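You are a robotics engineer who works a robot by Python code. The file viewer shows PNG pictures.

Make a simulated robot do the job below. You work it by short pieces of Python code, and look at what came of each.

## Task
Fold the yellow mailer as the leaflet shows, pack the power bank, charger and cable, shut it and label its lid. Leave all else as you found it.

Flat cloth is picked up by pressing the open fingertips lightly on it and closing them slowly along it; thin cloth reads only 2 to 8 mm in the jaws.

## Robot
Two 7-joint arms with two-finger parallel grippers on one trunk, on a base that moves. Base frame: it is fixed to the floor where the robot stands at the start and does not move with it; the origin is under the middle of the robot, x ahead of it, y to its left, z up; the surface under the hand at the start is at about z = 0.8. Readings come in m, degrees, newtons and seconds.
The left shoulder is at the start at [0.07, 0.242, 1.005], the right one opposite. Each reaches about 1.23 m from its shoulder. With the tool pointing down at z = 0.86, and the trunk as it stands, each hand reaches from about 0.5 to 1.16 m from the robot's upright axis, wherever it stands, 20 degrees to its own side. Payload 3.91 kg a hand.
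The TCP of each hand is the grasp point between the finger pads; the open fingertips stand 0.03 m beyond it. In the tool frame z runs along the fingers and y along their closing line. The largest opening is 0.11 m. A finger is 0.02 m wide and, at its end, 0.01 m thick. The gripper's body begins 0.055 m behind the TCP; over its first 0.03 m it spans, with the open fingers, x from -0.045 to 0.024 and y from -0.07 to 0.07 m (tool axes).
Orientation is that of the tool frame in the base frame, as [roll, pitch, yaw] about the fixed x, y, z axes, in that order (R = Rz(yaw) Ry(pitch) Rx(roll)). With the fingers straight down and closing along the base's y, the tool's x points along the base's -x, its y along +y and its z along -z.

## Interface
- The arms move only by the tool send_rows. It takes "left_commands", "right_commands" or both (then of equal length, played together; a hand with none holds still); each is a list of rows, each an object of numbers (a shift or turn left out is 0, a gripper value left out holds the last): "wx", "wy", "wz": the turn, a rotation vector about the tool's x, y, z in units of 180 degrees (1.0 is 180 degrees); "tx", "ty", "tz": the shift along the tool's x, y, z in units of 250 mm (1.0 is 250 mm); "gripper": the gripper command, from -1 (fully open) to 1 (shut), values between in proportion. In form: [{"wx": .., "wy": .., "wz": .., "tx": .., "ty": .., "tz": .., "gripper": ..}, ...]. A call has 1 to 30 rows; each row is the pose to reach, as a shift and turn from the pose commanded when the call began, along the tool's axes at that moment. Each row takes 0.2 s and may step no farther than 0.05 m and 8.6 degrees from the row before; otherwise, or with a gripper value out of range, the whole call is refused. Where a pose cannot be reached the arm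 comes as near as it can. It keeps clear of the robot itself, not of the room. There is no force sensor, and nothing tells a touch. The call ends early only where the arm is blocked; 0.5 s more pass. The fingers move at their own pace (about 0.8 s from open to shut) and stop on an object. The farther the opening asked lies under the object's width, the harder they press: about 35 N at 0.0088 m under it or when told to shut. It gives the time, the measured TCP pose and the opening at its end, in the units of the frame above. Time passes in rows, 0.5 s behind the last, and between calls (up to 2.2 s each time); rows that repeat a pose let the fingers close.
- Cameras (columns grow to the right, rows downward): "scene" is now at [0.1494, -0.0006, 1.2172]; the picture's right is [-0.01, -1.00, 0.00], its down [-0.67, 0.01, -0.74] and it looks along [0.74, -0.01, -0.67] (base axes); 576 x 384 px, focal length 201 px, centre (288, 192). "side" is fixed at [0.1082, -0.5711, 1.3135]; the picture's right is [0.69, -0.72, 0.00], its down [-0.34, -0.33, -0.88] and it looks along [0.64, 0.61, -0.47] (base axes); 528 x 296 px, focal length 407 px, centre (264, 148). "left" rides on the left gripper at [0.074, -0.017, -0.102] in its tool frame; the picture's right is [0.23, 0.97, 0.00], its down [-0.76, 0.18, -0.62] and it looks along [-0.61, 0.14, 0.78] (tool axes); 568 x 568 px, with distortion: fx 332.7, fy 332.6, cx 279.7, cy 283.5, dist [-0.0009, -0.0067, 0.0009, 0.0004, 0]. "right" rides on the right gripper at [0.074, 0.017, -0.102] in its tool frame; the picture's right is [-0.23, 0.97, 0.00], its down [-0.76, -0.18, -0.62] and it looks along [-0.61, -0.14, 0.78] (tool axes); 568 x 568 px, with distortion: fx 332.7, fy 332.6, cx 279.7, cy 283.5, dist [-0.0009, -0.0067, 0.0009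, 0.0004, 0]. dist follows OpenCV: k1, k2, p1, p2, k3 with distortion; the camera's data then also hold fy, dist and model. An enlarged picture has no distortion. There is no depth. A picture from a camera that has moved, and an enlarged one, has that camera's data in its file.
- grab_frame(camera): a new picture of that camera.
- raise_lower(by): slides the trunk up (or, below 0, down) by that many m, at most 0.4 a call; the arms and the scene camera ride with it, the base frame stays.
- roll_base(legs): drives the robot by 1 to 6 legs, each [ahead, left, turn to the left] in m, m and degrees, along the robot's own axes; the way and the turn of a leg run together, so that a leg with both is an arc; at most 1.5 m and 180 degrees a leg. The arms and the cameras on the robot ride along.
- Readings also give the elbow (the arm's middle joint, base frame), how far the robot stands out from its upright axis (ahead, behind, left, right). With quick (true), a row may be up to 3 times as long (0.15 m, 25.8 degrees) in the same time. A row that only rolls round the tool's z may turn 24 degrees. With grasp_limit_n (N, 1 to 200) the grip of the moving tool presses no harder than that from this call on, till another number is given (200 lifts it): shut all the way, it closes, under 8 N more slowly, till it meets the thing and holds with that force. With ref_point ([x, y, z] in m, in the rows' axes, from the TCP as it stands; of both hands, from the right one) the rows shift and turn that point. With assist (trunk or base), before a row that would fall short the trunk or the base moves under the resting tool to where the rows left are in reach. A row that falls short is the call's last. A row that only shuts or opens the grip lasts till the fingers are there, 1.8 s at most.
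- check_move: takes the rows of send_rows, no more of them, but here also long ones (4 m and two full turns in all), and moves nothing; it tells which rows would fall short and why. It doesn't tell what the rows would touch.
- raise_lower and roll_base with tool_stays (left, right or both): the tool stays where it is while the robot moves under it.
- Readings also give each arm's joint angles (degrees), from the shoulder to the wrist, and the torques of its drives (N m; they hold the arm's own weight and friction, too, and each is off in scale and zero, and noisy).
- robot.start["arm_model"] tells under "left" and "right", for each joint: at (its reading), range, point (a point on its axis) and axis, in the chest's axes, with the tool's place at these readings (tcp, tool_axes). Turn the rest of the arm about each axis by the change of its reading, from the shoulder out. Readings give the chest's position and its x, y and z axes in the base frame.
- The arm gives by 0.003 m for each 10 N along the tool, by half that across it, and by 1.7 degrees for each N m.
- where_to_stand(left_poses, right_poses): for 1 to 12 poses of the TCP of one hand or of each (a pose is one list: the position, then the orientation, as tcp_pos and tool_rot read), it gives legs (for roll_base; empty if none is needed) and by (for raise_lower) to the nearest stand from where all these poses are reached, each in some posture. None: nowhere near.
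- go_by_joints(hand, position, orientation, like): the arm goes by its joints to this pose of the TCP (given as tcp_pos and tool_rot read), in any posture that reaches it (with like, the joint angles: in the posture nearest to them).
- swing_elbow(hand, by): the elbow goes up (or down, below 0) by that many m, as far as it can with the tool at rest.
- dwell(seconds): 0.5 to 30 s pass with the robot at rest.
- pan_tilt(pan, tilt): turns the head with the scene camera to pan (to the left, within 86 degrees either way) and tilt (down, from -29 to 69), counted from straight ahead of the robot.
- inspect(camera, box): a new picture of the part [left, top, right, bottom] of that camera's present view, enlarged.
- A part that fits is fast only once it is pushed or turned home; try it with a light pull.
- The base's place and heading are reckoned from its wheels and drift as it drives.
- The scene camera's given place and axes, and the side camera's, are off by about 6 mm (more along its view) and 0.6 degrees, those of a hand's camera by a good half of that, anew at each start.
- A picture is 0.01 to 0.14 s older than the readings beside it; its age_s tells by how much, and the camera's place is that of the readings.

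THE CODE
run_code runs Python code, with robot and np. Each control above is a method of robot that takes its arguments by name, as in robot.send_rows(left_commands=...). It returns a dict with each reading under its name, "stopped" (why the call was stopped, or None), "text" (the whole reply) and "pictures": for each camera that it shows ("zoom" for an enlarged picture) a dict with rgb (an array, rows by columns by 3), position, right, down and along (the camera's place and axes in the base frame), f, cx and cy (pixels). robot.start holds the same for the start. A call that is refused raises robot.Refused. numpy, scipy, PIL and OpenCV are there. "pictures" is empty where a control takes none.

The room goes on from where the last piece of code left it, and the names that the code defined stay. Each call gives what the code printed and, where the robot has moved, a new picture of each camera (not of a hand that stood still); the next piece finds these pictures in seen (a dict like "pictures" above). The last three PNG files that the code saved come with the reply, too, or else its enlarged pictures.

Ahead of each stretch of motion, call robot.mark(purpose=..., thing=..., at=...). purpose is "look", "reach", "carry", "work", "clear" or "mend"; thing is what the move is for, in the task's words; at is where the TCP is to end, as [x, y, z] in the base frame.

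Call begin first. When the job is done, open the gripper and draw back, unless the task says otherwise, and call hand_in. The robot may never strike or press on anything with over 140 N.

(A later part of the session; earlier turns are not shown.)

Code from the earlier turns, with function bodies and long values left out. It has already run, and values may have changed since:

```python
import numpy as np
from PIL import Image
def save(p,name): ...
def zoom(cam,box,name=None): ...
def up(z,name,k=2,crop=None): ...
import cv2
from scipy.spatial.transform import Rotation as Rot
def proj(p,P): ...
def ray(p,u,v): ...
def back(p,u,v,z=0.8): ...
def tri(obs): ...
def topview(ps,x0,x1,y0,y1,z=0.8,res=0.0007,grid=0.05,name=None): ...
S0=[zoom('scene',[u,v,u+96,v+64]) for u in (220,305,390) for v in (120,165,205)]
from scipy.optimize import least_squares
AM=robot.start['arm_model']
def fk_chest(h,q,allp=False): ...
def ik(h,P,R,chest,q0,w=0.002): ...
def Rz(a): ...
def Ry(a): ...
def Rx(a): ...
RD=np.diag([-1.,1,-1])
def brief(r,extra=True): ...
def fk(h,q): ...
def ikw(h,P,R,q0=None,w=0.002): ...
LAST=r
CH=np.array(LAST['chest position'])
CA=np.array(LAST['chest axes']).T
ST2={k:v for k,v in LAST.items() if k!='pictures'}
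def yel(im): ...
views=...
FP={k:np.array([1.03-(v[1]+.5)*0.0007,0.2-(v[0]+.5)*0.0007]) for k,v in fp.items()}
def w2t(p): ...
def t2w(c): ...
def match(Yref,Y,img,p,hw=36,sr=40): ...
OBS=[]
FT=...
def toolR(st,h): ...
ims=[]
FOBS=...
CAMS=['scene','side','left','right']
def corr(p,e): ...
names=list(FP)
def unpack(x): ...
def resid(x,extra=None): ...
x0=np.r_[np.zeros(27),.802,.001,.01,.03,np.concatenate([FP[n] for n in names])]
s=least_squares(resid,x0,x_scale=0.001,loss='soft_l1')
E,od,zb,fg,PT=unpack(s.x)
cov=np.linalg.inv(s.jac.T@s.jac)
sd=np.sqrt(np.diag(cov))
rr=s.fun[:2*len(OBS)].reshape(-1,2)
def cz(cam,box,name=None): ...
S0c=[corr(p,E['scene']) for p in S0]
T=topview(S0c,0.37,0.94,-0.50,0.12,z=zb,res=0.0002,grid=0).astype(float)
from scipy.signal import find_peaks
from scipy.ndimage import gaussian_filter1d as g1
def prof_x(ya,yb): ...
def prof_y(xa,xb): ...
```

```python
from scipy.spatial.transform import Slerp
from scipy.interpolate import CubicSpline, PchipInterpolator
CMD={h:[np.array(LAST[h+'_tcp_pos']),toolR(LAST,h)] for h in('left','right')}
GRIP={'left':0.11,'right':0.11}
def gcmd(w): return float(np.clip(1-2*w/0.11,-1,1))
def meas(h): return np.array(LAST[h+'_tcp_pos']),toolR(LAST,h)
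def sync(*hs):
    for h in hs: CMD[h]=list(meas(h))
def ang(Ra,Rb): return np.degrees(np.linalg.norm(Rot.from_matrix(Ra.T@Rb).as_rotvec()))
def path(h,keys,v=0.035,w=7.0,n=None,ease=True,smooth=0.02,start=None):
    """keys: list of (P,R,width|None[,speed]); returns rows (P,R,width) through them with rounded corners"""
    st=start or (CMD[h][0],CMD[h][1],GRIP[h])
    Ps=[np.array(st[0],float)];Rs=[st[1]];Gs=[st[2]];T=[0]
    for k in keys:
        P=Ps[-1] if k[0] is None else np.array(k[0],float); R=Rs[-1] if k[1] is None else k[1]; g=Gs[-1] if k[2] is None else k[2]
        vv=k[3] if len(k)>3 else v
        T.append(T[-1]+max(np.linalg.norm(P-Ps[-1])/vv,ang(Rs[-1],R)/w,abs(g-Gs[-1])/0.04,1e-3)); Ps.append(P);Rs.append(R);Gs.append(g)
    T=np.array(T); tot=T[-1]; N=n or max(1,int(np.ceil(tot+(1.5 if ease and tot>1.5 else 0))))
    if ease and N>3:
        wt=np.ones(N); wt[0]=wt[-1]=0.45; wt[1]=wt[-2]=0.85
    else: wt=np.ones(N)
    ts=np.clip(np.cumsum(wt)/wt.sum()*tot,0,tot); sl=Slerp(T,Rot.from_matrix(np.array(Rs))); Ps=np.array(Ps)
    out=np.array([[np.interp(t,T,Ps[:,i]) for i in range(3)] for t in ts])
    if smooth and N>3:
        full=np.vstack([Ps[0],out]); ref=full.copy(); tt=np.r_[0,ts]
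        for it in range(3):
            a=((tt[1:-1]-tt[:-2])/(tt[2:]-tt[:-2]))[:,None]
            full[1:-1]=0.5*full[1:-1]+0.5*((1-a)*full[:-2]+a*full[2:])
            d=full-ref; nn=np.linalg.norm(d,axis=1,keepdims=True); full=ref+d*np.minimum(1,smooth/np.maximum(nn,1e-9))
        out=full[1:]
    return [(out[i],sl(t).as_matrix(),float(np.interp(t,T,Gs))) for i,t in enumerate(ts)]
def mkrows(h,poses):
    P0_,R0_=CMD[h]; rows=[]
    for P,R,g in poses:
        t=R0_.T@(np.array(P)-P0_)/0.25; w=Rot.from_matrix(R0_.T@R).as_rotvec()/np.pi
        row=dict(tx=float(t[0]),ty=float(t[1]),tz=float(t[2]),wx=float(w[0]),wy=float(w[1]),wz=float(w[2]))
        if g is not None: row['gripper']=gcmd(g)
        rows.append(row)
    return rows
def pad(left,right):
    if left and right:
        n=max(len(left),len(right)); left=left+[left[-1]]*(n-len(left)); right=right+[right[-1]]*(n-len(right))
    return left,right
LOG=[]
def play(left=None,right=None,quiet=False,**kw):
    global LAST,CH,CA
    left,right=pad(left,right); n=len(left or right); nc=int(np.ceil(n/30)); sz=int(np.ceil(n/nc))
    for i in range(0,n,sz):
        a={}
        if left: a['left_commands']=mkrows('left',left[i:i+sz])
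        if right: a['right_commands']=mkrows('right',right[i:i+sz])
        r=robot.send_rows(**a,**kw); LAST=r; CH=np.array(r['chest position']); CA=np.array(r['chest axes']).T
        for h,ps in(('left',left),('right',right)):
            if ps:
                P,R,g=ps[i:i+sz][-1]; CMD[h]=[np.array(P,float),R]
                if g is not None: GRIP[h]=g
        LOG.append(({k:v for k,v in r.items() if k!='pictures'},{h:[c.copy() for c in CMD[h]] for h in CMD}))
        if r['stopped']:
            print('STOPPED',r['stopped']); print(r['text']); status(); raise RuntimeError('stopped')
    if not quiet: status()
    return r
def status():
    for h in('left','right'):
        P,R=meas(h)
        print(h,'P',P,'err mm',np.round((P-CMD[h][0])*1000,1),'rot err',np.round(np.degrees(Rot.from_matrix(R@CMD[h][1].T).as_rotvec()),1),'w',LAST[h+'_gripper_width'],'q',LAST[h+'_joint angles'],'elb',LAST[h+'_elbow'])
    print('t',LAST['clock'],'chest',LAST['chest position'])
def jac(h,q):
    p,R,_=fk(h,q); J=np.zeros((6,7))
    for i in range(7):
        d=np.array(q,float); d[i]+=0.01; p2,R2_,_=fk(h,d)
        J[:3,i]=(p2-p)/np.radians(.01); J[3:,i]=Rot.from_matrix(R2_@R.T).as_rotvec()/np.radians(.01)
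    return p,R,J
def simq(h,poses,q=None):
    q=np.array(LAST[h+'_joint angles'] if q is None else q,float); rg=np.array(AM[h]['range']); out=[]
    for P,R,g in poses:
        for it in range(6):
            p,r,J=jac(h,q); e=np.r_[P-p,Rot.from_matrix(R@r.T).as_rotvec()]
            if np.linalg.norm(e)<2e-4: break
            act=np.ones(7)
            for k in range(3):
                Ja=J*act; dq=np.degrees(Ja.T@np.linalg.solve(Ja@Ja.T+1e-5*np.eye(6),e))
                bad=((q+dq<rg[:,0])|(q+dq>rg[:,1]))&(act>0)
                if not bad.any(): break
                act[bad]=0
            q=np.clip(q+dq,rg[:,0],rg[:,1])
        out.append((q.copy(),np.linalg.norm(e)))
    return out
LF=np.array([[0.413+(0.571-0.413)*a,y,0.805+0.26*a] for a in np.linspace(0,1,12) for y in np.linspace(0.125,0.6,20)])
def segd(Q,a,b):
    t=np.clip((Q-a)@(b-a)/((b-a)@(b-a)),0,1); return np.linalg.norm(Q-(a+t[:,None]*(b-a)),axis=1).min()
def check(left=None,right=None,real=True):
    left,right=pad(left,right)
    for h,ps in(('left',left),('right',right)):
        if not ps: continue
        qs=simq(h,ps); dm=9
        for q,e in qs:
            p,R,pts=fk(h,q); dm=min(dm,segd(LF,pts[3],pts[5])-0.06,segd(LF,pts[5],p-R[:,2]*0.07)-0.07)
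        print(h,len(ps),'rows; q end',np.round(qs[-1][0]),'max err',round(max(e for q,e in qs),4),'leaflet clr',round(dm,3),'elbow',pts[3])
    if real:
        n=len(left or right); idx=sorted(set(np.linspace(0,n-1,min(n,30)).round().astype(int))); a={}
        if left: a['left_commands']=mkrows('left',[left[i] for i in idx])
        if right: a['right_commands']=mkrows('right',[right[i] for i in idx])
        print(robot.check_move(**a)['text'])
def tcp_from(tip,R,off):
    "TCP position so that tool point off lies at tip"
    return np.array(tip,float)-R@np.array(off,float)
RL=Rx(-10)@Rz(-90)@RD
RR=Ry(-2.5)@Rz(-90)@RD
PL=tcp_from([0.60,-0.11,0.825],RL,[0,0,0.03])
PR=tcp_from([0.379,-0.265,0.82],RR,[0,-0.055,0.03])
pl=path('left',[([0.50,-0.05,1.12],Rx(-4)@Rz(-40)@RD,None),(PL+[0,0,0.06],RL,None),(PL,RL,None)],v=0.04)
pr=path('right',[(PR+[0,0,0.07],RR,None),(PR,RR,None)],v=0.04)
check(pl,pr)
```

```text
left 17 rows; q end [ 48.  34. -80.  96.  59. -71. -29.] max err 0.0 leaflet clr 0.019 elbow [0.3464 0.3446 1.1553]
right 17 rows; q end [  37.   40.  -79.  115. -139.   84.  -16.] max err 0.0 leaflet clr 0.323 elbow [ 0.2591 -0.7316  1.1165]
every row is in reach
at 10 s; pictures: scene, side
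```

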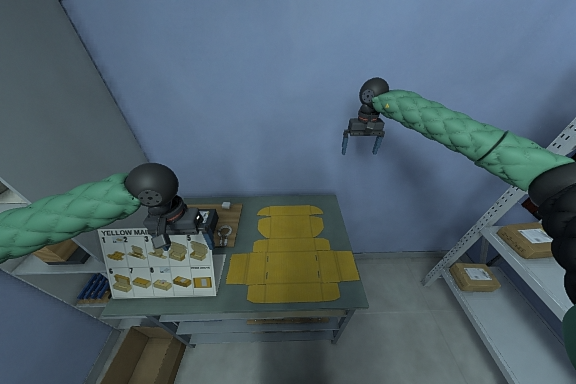

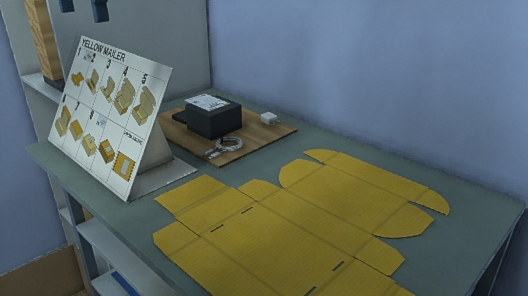

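```python
def after(r):
    global LAST,CH,CA
    LAST=r; CH=np.array(r['chest position']); CA=np.array(r['chest axes']).T
    LOG.append(({k:v for k,v in r.items() if k!='pictures'},{h:[c.copy() for c in CMD[h]] for h in CMD}))
robot.mark(purpose='reach',thing='yellow mailer',at=[float(a) for a in PL])
r=robot.swing_elbow(hand='left',by=0.2); after(r); status(); print(r['stopped'])
sync('left')
pl=path('left',[([0.50,-0.05,1.12],Rx(-4)@Rz(-40)@RD,None),(PL+[0,0,0.06],RL,None),(PL,RL,None)],v=0.04)
check(pl,pr,real=False)
```

```text
left P [0.3922 0.0955 1.2224] err mm [-0.1 -0.1  0.3] rot err [0. 0. 0.] w 0.1101 q [109.1, 67.0, -118.3, 143.9, 85.4, -77.7, 75.6] elb [0.2217, 0.5578, 1.5259]
right P [ 0.7572 -0.4574  1.2835] err mm [ 0.  -0.1  0.2] rot err [0. 0. 0.] w 0.1099 q [76.2, 46.5, -68.3, 94.9, -99.0, 102.0, -134.4] elb [0.3789, -0.7821, 1.3853]
t 12.8 chest [-0.0687, -0.1695, 1.4645]
None
left 17 rows; q end [  79.   28. -124.   96.   77.  -43.  -16.] max err 0.0 leaflet clr 0.049 elbow [0.4712 0.2998 1.3515]
right 17 rows; q end [  36.   40.  -79.  115. -139.   84.  -16.] max err 0.0 leaflet clr 0.323 elbow [ 0.2581 -0.7313  1.1166]
at 13 s; pictures: scene, side
```

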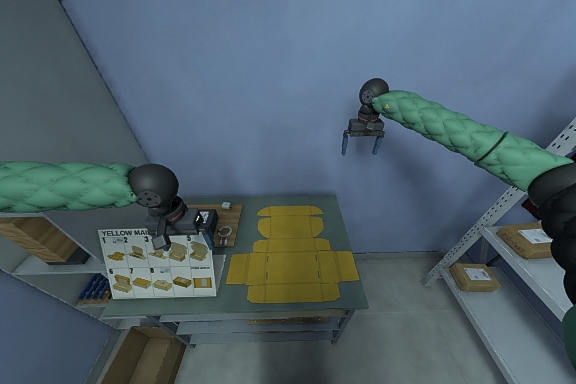

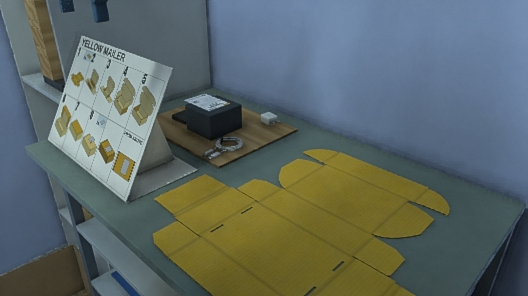

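```python
RL=Rx(-3)@Rz(-90)@RD
PL=tcp_from([0.61,-0.115,0.825],RL,[0,0,0.03])
PR=tcp_from([0.379,-0.275,0.82],RR,[0,-0.055,0.03])
pl=path('left',[([0.50,-0.05,1.12],Rz(-40)@RD,None),(PL+[0,0,0.06],RL,None),(PL,RL,None)],v=0.04,n=17)
pr=path('right',[(PR+[0,0,0.07],RR,None),(PR,RR,None)],v=0.04,n=17)
robot.mark(purpose='reach',thing='yellow mailer',at=[float(a) for a in PR])
r=play(pl,pr)
```

```text
left P [ 0.6081 -0.116   0.8588] err mm [-1.9 -2.6  3.8] rot err [ 0.1  0.1 -0. ] w 0.1101 q [80.5, 25.0, -124.4, 95.2, 75.5, -50.1, -12.3] elb [0.4812, 0.2753, 1.3593]
right P [ 0.4326 -0.2754  0.8558] err mm [-0.  -0.4  3.4] rot err [-0.1  0.2  0.1] w 0.1099 q [36.2, 41.2, -78.5, 116.6, -139.4, 84.2, -16.6] elb [0.2525, -0.7428, 1.1215]
t 17.4 chest [-0.0683, -0.1718, 1.465]
at 17 s; pictures: scene, right, left, side
```

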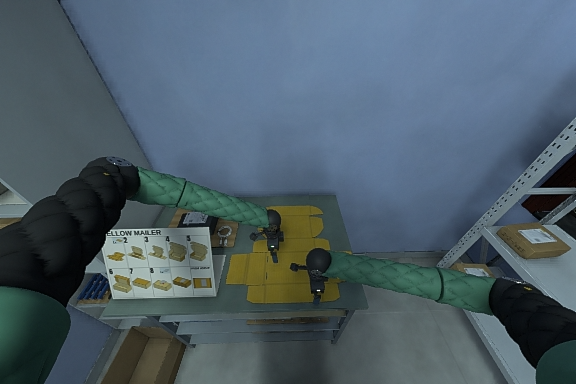

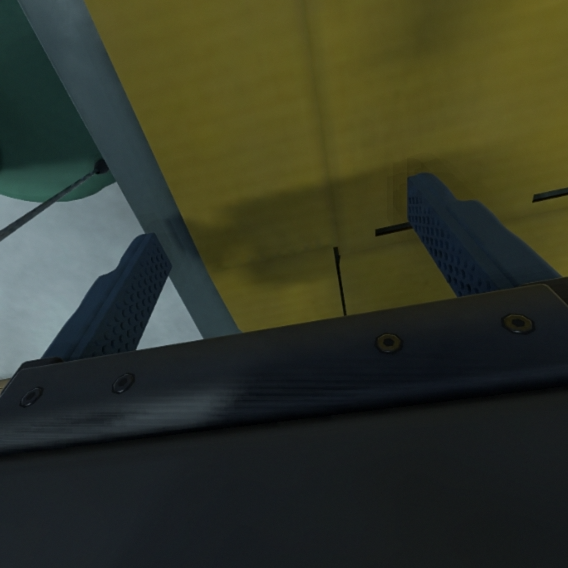

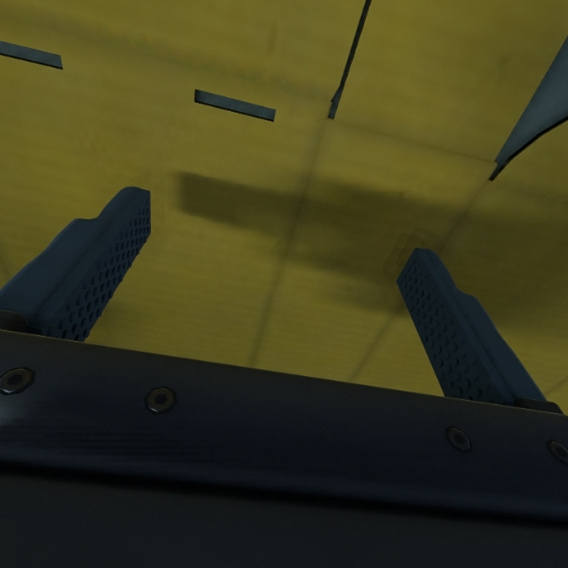

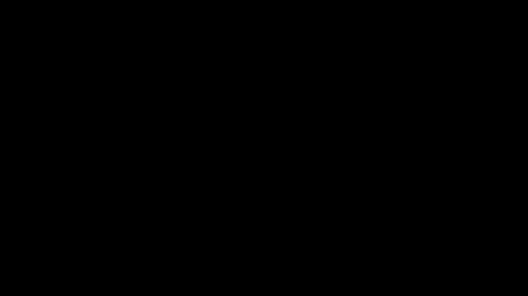

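```python
TH=0.0023
# flat coordinates: u along x from base centre, v along y from centre
UF,UB=-0.0768,0.0768; U0=UF-0.076; UL=UB+0.078; UT=UL+0.1566; UE=UT+0.0784
VE,VS,V1,V2,V3,VD,VW=0.1174,0.1244,0.2025,0.213,0.2892,0.110,0.1215
PAN={'base':(None,None,[(UF,-VS),(UB,-VS),(UB,VS),(UF,VS)]),
 'front':('base',((UF,0),(0,1)),[(U0,-VE),(UF,-VE),(UF,VE),(U0,VE)]),
 'back':('base',((UB,0),(0,-1)),[(UB,-VE),(UL,-VE),(UL,VE),(UB,VE)]),
 'lid':('back',((UL,0),(0,-1)),[(UL,-VD),(UT,-VD),(UT,VD),(UL,VD)]),
 'tuck':('lid',((UT,0),(0,-1)),[(UT,-VW),(UE,-VW),(UE,VW),(UT,VW)])}
X0=0.5367
for s,n in((1,'L'),(-1,'R')):
    m=lambda pts:[(a-X0,s*b) for a,b in pts]
    PAN['fear'+n]=('front',((0,s*VE),(s,0)),m([(.4572,VE),(.4572,.186),(.453,.1903),(.400,.1903),(.3875,.165),(.384,VE)]))
    PAN['bear'+n]=('back',((0,s*VE),(s,0)),m([(.6168,VE),(.618,.186),(.622,.1903),(.6745,.1903),(.687,.165),(.6897,VE)]))
    PAN['out'+n]=('base',((0,s*VS),(s,0)),m([(.4587,VS),(.4587,V1),(.6153,V1),(.6153,VS)]))
    PAN['brg'+n]=('out'+n,((0,s*V1),(s,0)),m([(.463,V1),(.463,V2),(.611,V2),(.611,V1)]))
    PAN['inn'+n]=('brg'+n,((0,s*V2),(s,0)),m([(.463,V2),(.466,V3),(.482,V3),(.484,V3+.003),(.509,V3+.003),(.511,V3),(.563,V3),(.565,V3+.003),(.590,V3+.003),(.592,V3),(.608,V3),(.611,V2)]))
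    PAN['dust'+n]=('lid',((0,s*VD),(s,0)),m([(.8385,VD),(.838,.132),(.833,.155),(.8225,.179),(.7585,.179),(.738,.167),(.722,.155),(.709,.142),(.700,.127),(.6955,VD)]))
    PAN['wing'+n]=('tuck',((0,s*VW),(s,0)),m([(.8515,VW),(.856,.192),(.866,.191),(.881,.186),(.896,.177),(.908,.165),(.917,.151),(.921,.137),(.922,VW)]))
BOX=dict(x=X0,y=-0.191,z=0.8011,yaw=0.,pitch=0.,roll=0.,**{k:0. for k in PAN if k!='base'})
def frames(B):
    F={'base':(Rz(B['yaw'])@Ry(B['pitch'])@Rx(B['roll']),np.array([B['x'],B['y'],B['z']]))}
    for k,(par,hg,_) in PAN.items():
        if par is None: continue
        R,t=F[par]; p=np.r_[hg[0],0.]; Ri=Rot.from_rotvec(np.r_[hg[1],0.]*np.radians(B[k])).as_matrix()
        F[k]=(R@Ri,t+R@(p-Ri@p))
    return F
def bp(k,u,v,w=0,B=None):
    R,t=frames(B or BOX)[k]; return R@np.array([u,v,w])+t
SLOTS=[[(a-X0,s*b) for a,b in((x0,.1122),(x1,.1122),(x1,.1168),(x0,.1168))] for s in(1,-1) for x0,x1 in((.481,.5125),(.562,.5935))]
def overlay(p,B=None,name=None,k=2,only=None,gain=1.4,w=None,pts=None):
    B=B or BOX; F=frames(B)
    im=cv2.resize(np.clip(p['rgb']*gain,0,255).astype(np.uint8),None,fx=k,fy=k,interpolation=cv2.INTER_CUBIC)
    items=[(n,PAN[n][2]) for n in PAN]+[('base',s) for s in SLOTS]
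    for n,poly in items:
        if only is not None and not any(n.startswith(o) for o in only): continue
        R,t=F[n]; side=np.sign((np.asarray(p['position'])-t)@R[:,2])
        Q=np.array([[a,b,side*TH/2 if w is None else w] for a,b in poly])@R.T+t
        for i in range(len(Q)):
            seg=np.linspace(Q[i],Q[(i+1)%len(Q)],12); ok=(seg-p['position'])@p['along']>0.02
            if ok.sum()<2: continue
            uv=np.clip((proj(p,seg[ok])*k-.5),-1e4,1e4)
            cv2.polylines(im,[np.round(uv*16).astype(np.int32)],False,(255,0,0),1,cv2.LINE_AA,4)
    if pts is not None:
        for P in pts: cv2.drawMarker(im,tuple(int(a) for a in proj(p,P)*k),(0,255,255),0,11)
    if name: Image.fromarray(im).save(name)
    return im
sync('left','right')
HL=cz('left',[0,0,568,568]); HR=cz('right',[0,0,568,568])
overlay(HL,name='a.png'); overlay(HR,name='b.png');
```

```text
at 17 s; pictures: a.png, b.png
```

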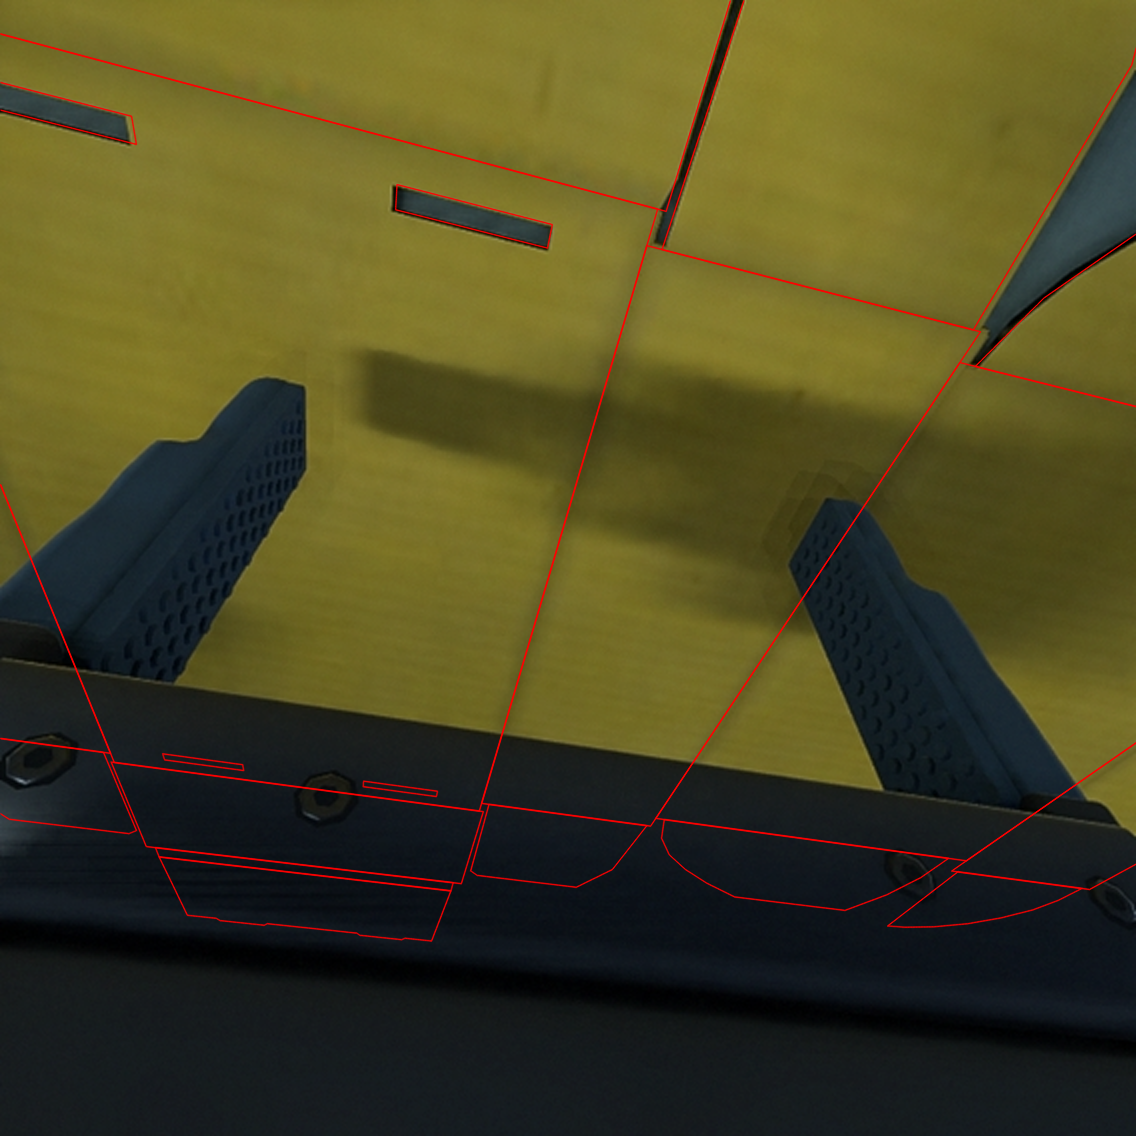

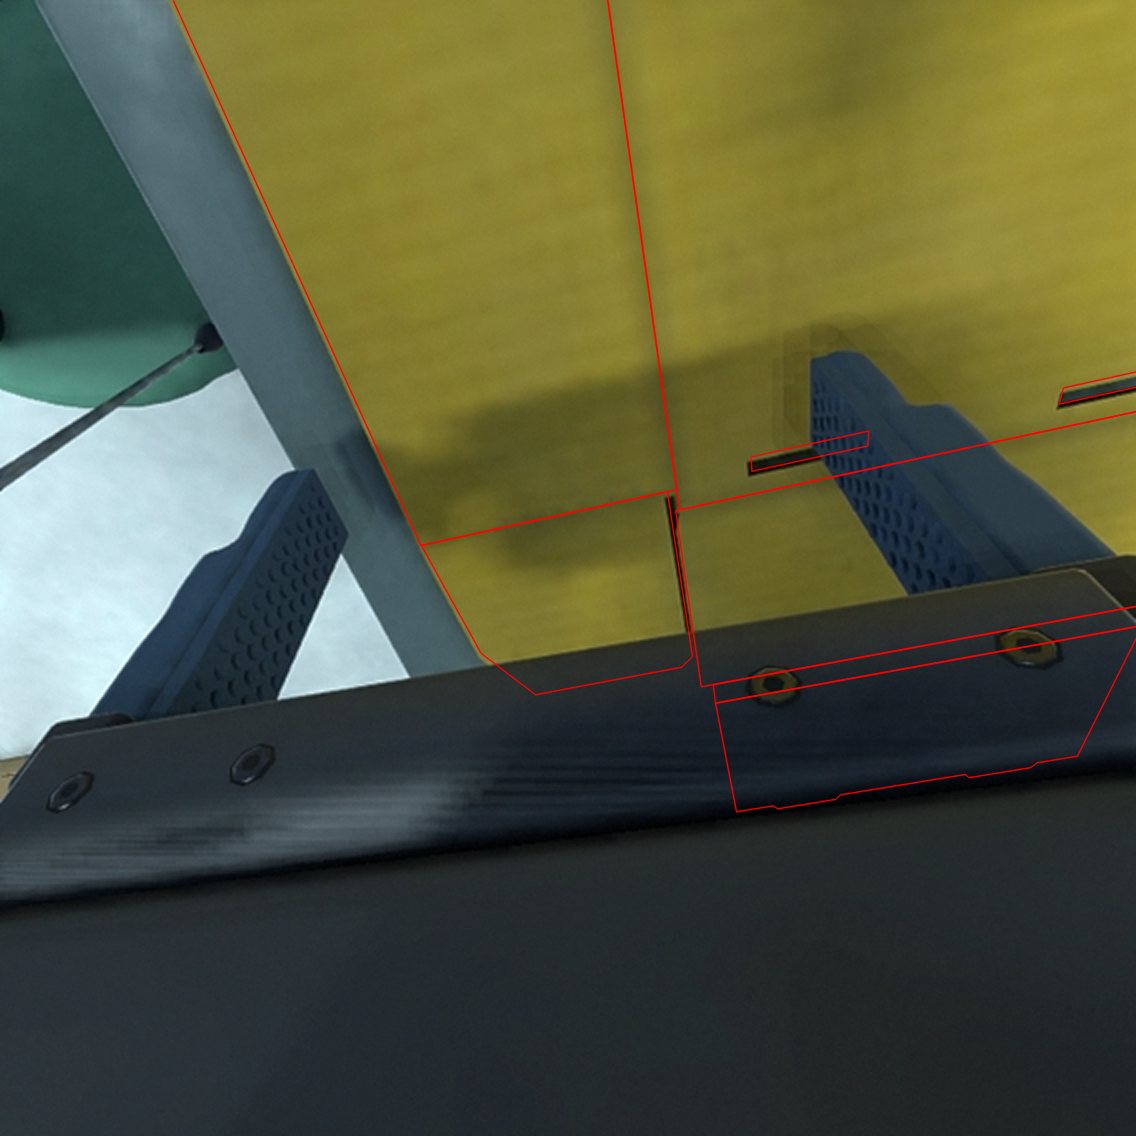

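```python
PL=tcp_from([0.61,-0.115,0.8028-0.006],RL,[0,0,0.03])
PR=tcp_from([0.379,-0.275,0.7992],RR,[0,-0.055,0.03])
pl=path('left',[(PL+[0,0,0.009],RL,None,0.012),(PL,RL,None,0.004)],n=5,smooth=0)
pr=path('right',[(PR+[0,0,0.005],RR,None,0.012),(PR,RR,None,0.003)],n=5,smooth=0)
robot.mark(purpose='reach',thing='front wall of the mailer',at=[float(a) for a in PR])
T0={h:np.array(LAST[h+'_joint torques']) for h in CMD}
r=play(pl,pr)
def tip(h,off): P,R=meas(h); return P+R@np.array(off)
def fest(h,t0):
    p,R,J=jac(h,LAST[h+'_joint angles']); d=np.array(LAST[h+'_joint torques'])-t0
    return -np.linalg.lstsq(J[:3].T,d,rcond=None)[0],d
print(tip('left',[0,0,.03]),tip('right',[0,-.055,.03]))
for h in CMD: print(fest(h,T0[h]))
z=cz('right',[110,190,250,330],'a.png')
```

```text
left P [ 0.6105 -0.1145  0.8334] err mm [ 0.5 -1.1  6.6] rot err [0.3 0.  0.1] w 0.1097 q [78.9, 24.0, -125.1, 92.4, 75.5, -48.9, -13.3] elb [0.4815, 0.2666, 1.3468]
right P [ 0.4322 -0.2749  0.8325] err mm [-0.4  0.1  0.9] rot err [ 0.5 -0.1 -0. ] w 0.1099 q [35.3, 40.7, -78.9, 114.5, -140.4, 81.9, -17.2] elb [0.2443, -0.7377, 1.1114]
t 18.7 chest [-0.0721, -0.1712, 1.4634]
[ 0.6105 -0.1159  0.8034] [ 0.3786 -0.2746  0.8   ]
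(array([-4.6416,  2.2587, 21.3913]), array([-10.7 ,   0.39,  -5.94,  -3.63,  -0.27,   0.72,   0.02]))
(array([-2.3046, -1.2427,  5.0044]), array([-0.03, -0.33, -1.49, -2.12, -0.28,  0.11, -0.13]))
at 19 s; pictures: scene, right, left, side, a.png
```

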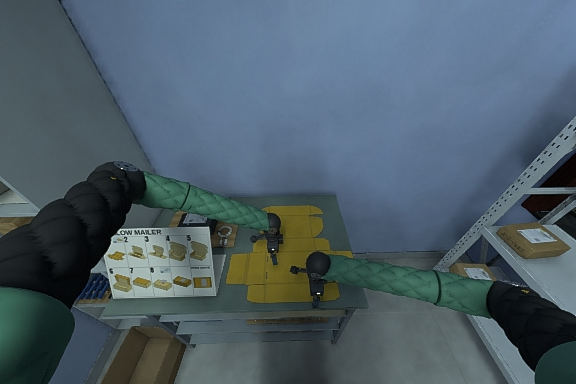

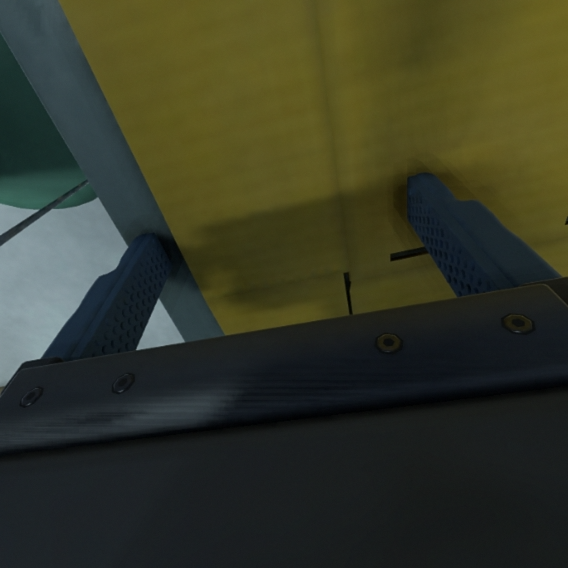

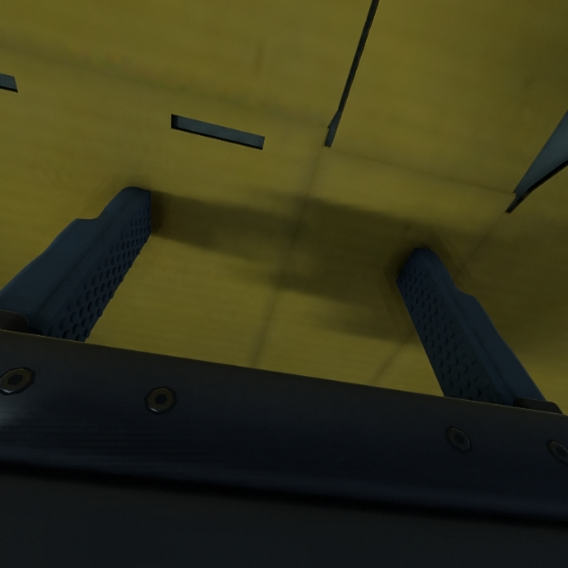

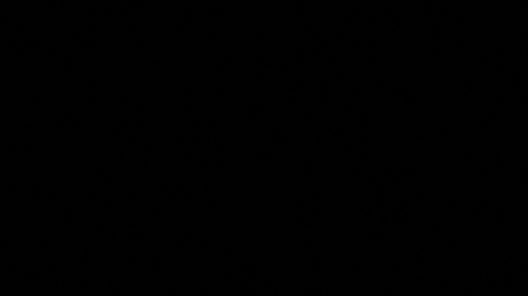

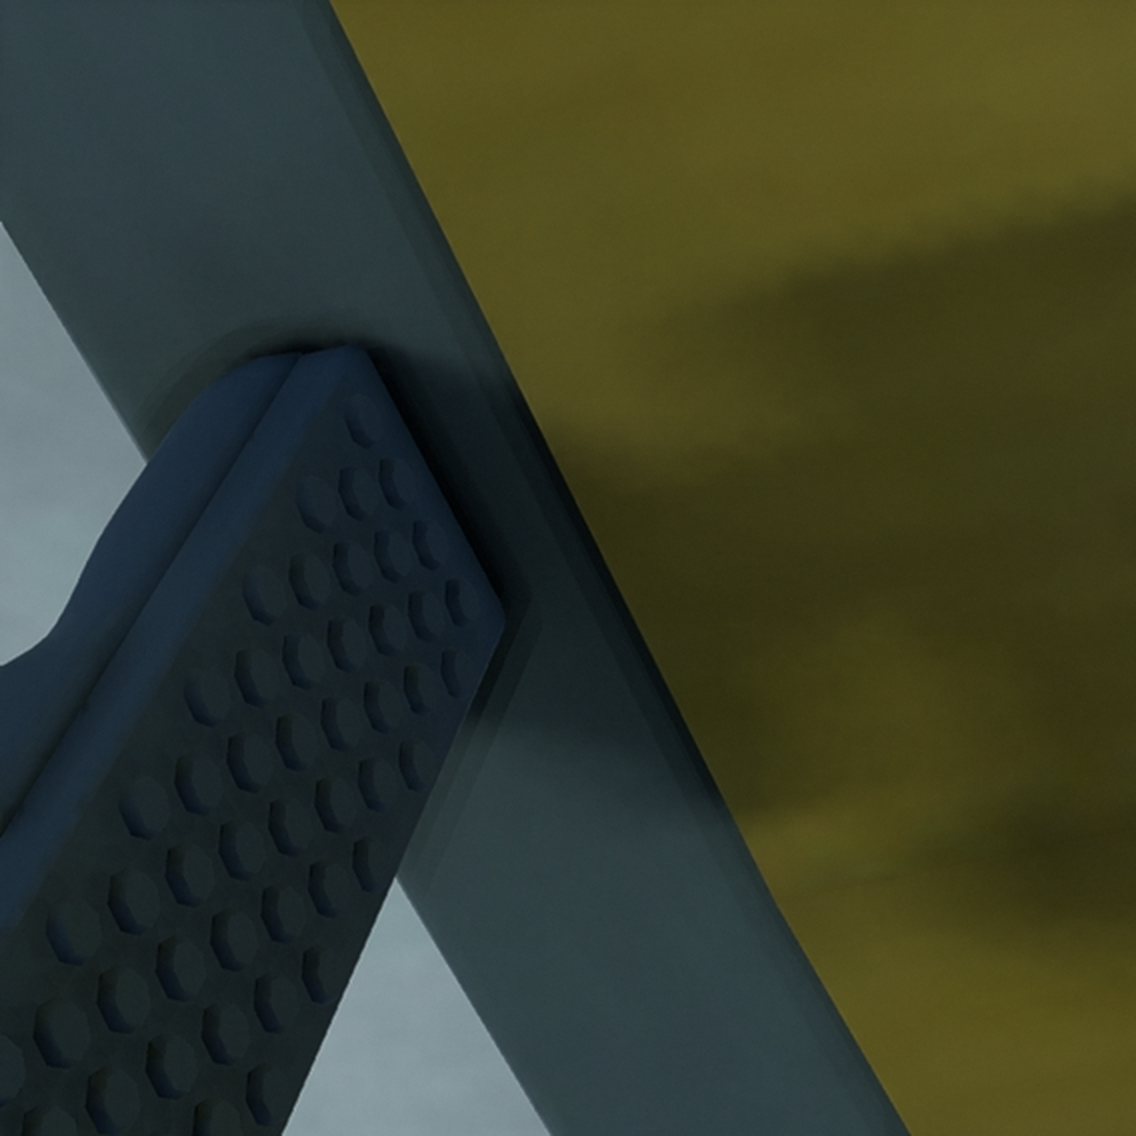

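```python
robot.mark(purpose='work',thing='front wall of the mailer',at=[float(a) for a in CMD['right'][0]])
r=play(right=[(CMD['right'][0],CMD['right'][1],0.0)],grasp_limit_n=4)
w=LAST['right_gripper_width']; print(tip('right',[0,-w/2,.03]))
print(fest('right',T0['right']))
HR=cz('right',[0,0,568,568]); overlay(HR,name='a.png');
```

```text
left P [ 0.6123 -0.1131  0.8323] err mm [2.3 0.3 5.5] rot err [0.4 0.  0.2] w 0.1097 q [78.9, 23.9, -125.1, 92.3, 75.6, -49.0, -13.3] elb [0.4815, 0.2666, 1.3468]
right P [ 0.4301 -0.2752  0.8319] err mm [-2.5 -0.2  0.3] rot err [0.2 0.5 0.2] w 0.0902 q [35.3, 40.6, -79.0, 114.2, -139.9, 82.3, -17.4] elb [0.2454, -0.7366, 1.1132]
t 23.9 chest [-0.0726, -0.1714, 1.4631]
[ 0.3861 -0.2752  0.8003]
(array([-8.8505, -2.4388,  5.5152]), array([ 1.4 , -0.59,  4.84, -3.78, -0.72, -0.75,  0.25]))
at 24 s; pictures: scene, right, side, a.png
```

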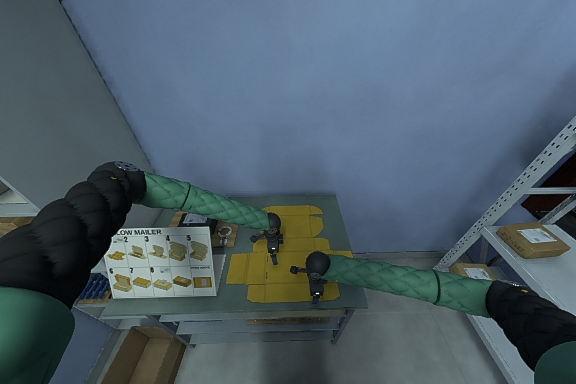

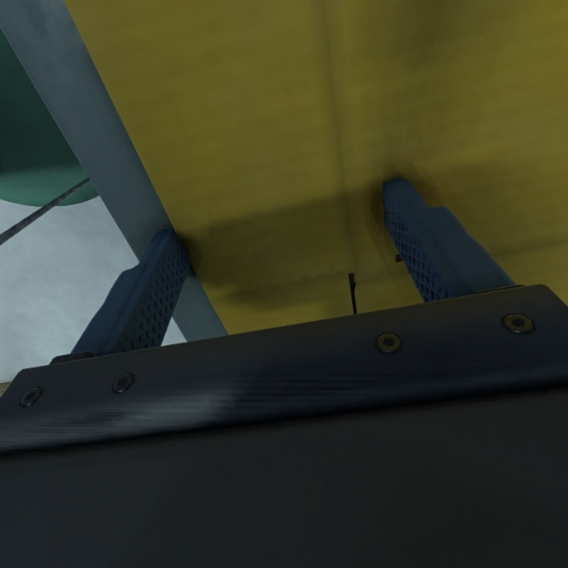

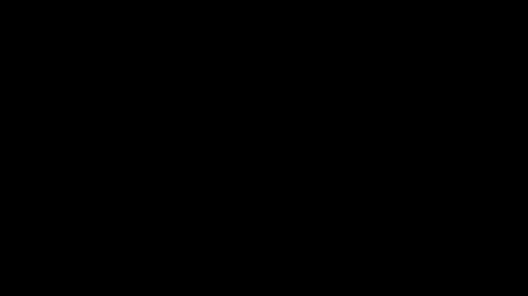

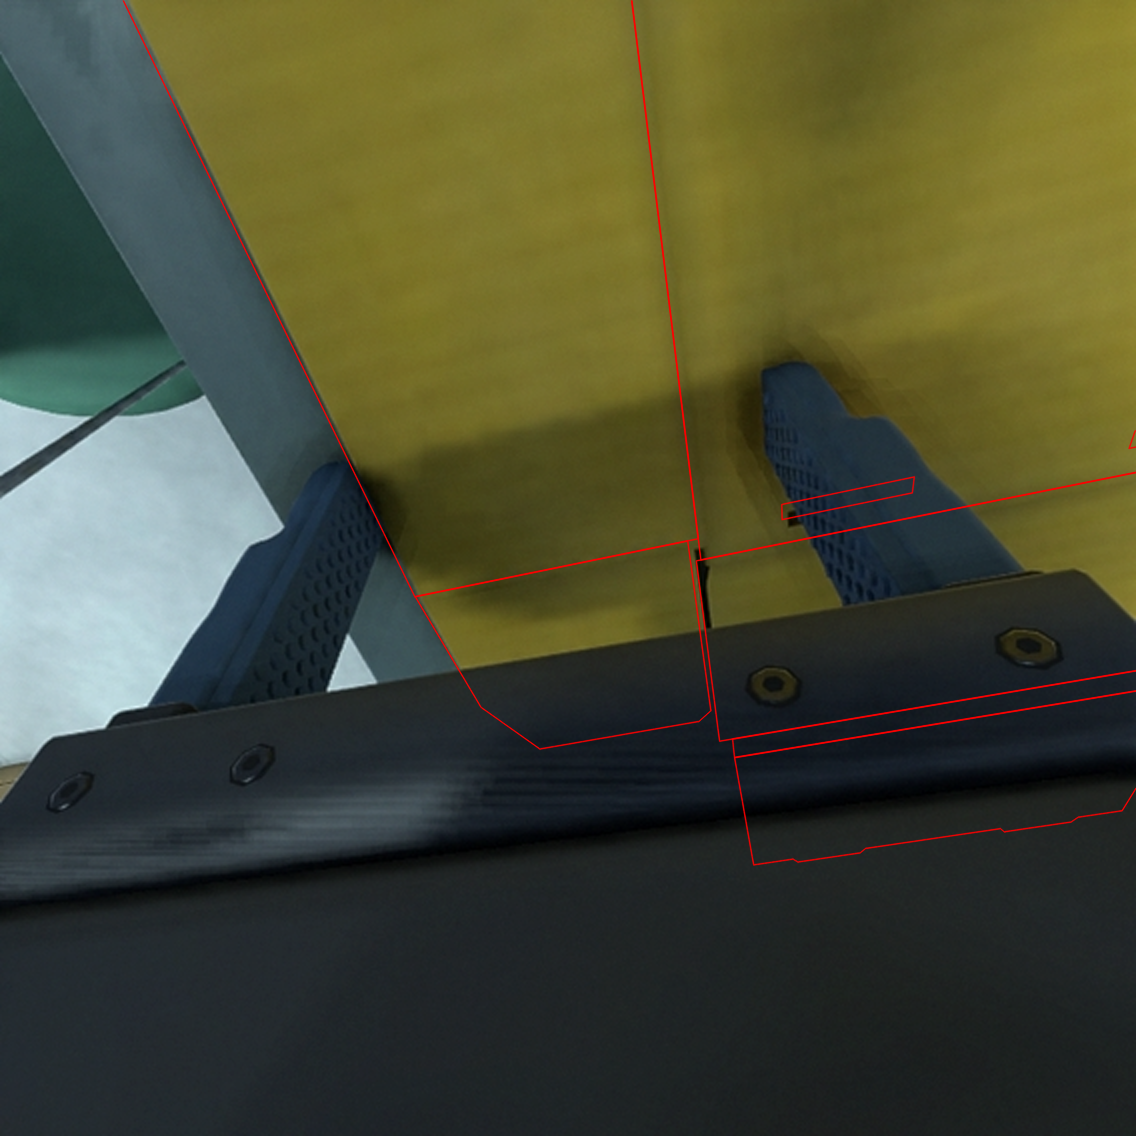

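```python
c0=np.array([0.3861,0,0.8003]); hg=np.array([0.4617,0,0.8011]); P0_=CMD['right'][0].copy()
ths=[2,6,12,19,26,33,40,47,52,55]
pr=[(P0_+(hg+Ry(t)@(c0-hg))-c0,RR,0.0) for t in ths]
robot.mark(purpose='work',thing='front wall of the mailer',at=[float(a) for a in pr[-1][0]])
r=play(right=pr)
w=LAST['right_gripper_width']; print(tip('right',[0,-w/2,.03]))
BOX['x']=X0+0.0015; BOX['front']=55
HR=cz('right',[0,0,568,568]); overlay(HR,name='a.png');
SC=cz('scene',[220,225,365,320]); overlay(SC,name='b.png');
```

```text
left P [ 0.6125 -0.1141  0.8333] err mm [ 2.5 -0.7  6.5] rot err [0.4 0.  0.3] w 0.1095 q [79.0, 24.0, -125.0, 92.4, 75.4, -49.0, -13.0] elb [0.4815, 0.2666, 1.3468]
right P [ 0.4637 -0.2749  0.8941] err mm [-0.5  0.1  0.3] rot err [ 0.2 -0.2  0.1] w 0.0618 q [39.3, 41.1, -76.3, 117.1, -135.6, 86.5, -17.8] elb [0.2673, -0.7402, 1.1349]
t 26.6 chest [-0.0703, -0.1711, 1.4626]
[ 0.4342 -0.2748  0.8627]
at 28 s; pictures: scene, right, side, a.png, b.png
```

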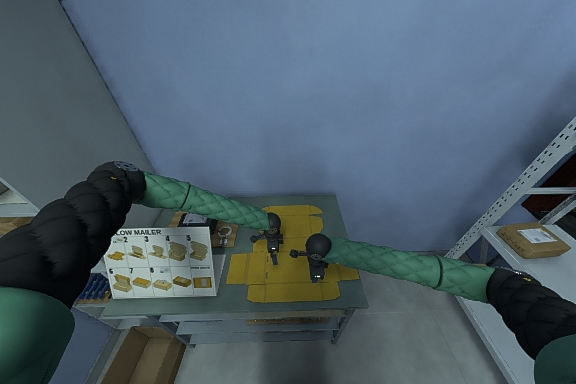

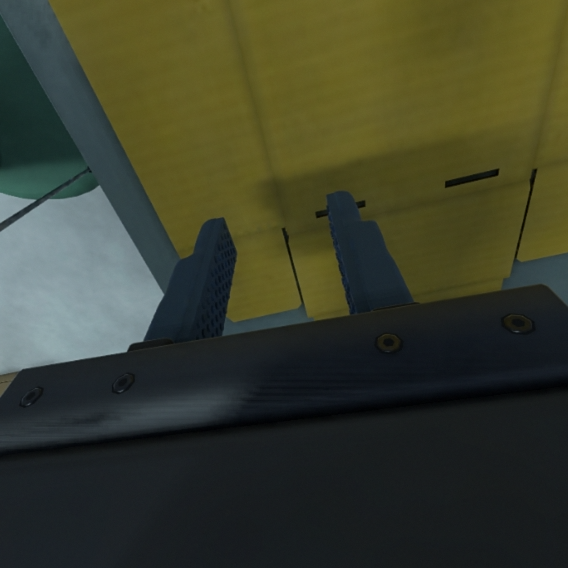

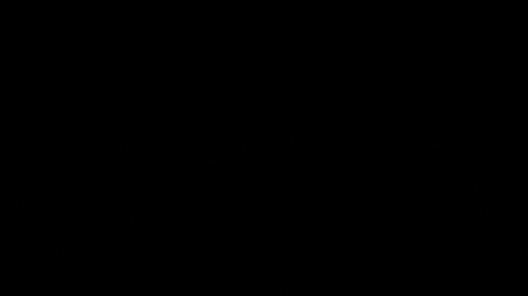

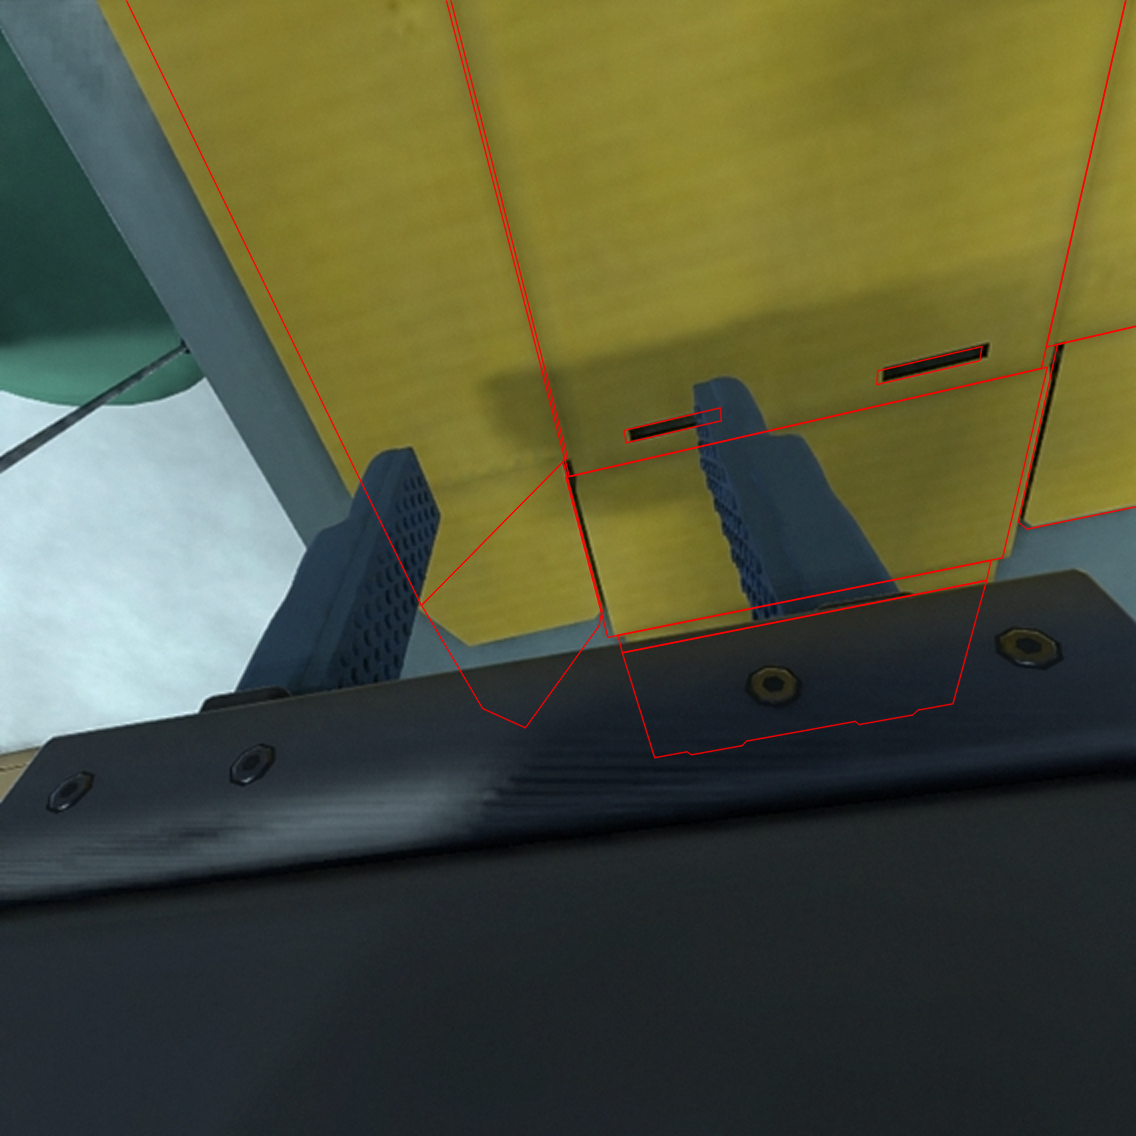

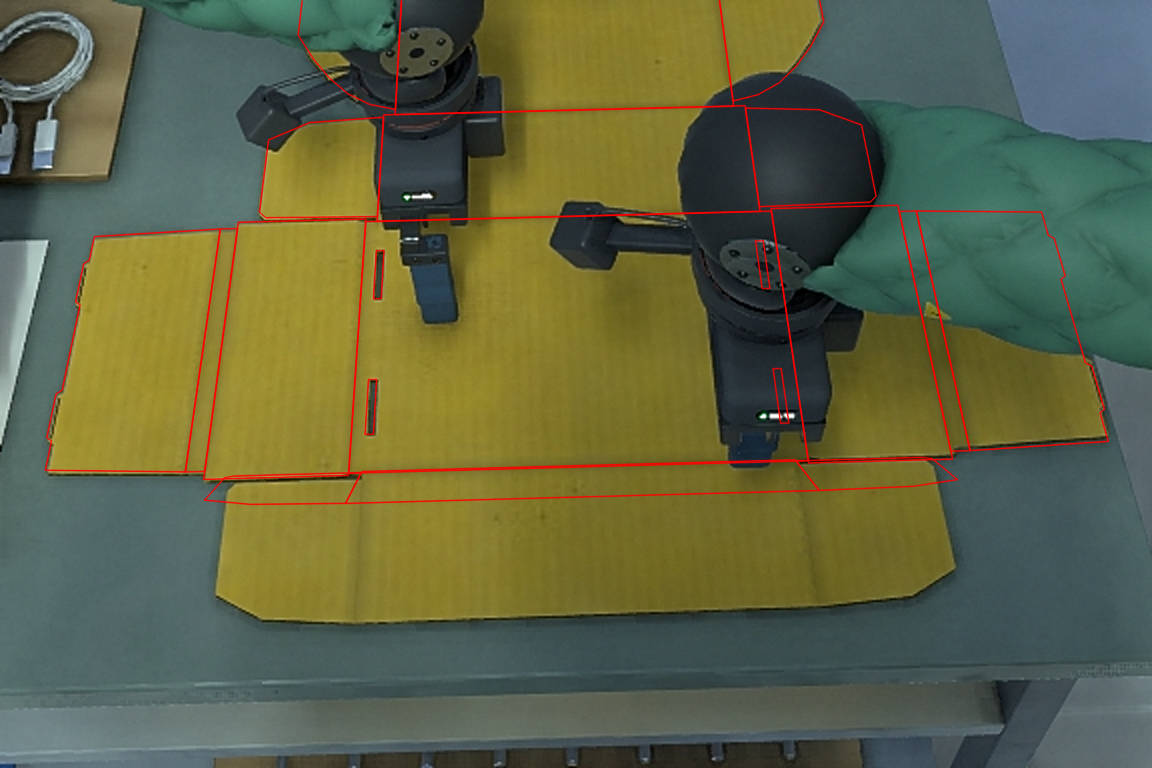

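```python
print(seen['right'].keys())
BOX['front']=0
Z=cz('scene',[240,275,345,310]); overlay(Z,name='a.png')
Z=cz('right',[20,0,330,330]); overlay(Z,name='b.png')
r=robot.grab_frame(camera='right'); print(r['text']); save(r['pictures']['right'],'c.png')
```

```text
dict_keys(['position', 'right', 'down', 'along', 'f', 'cx', 'cy', 'fy', 'dist', 'model', 'age_s', 'rgb'])
taken
at 30 s; pictures: a.png, b.png, c.png
```

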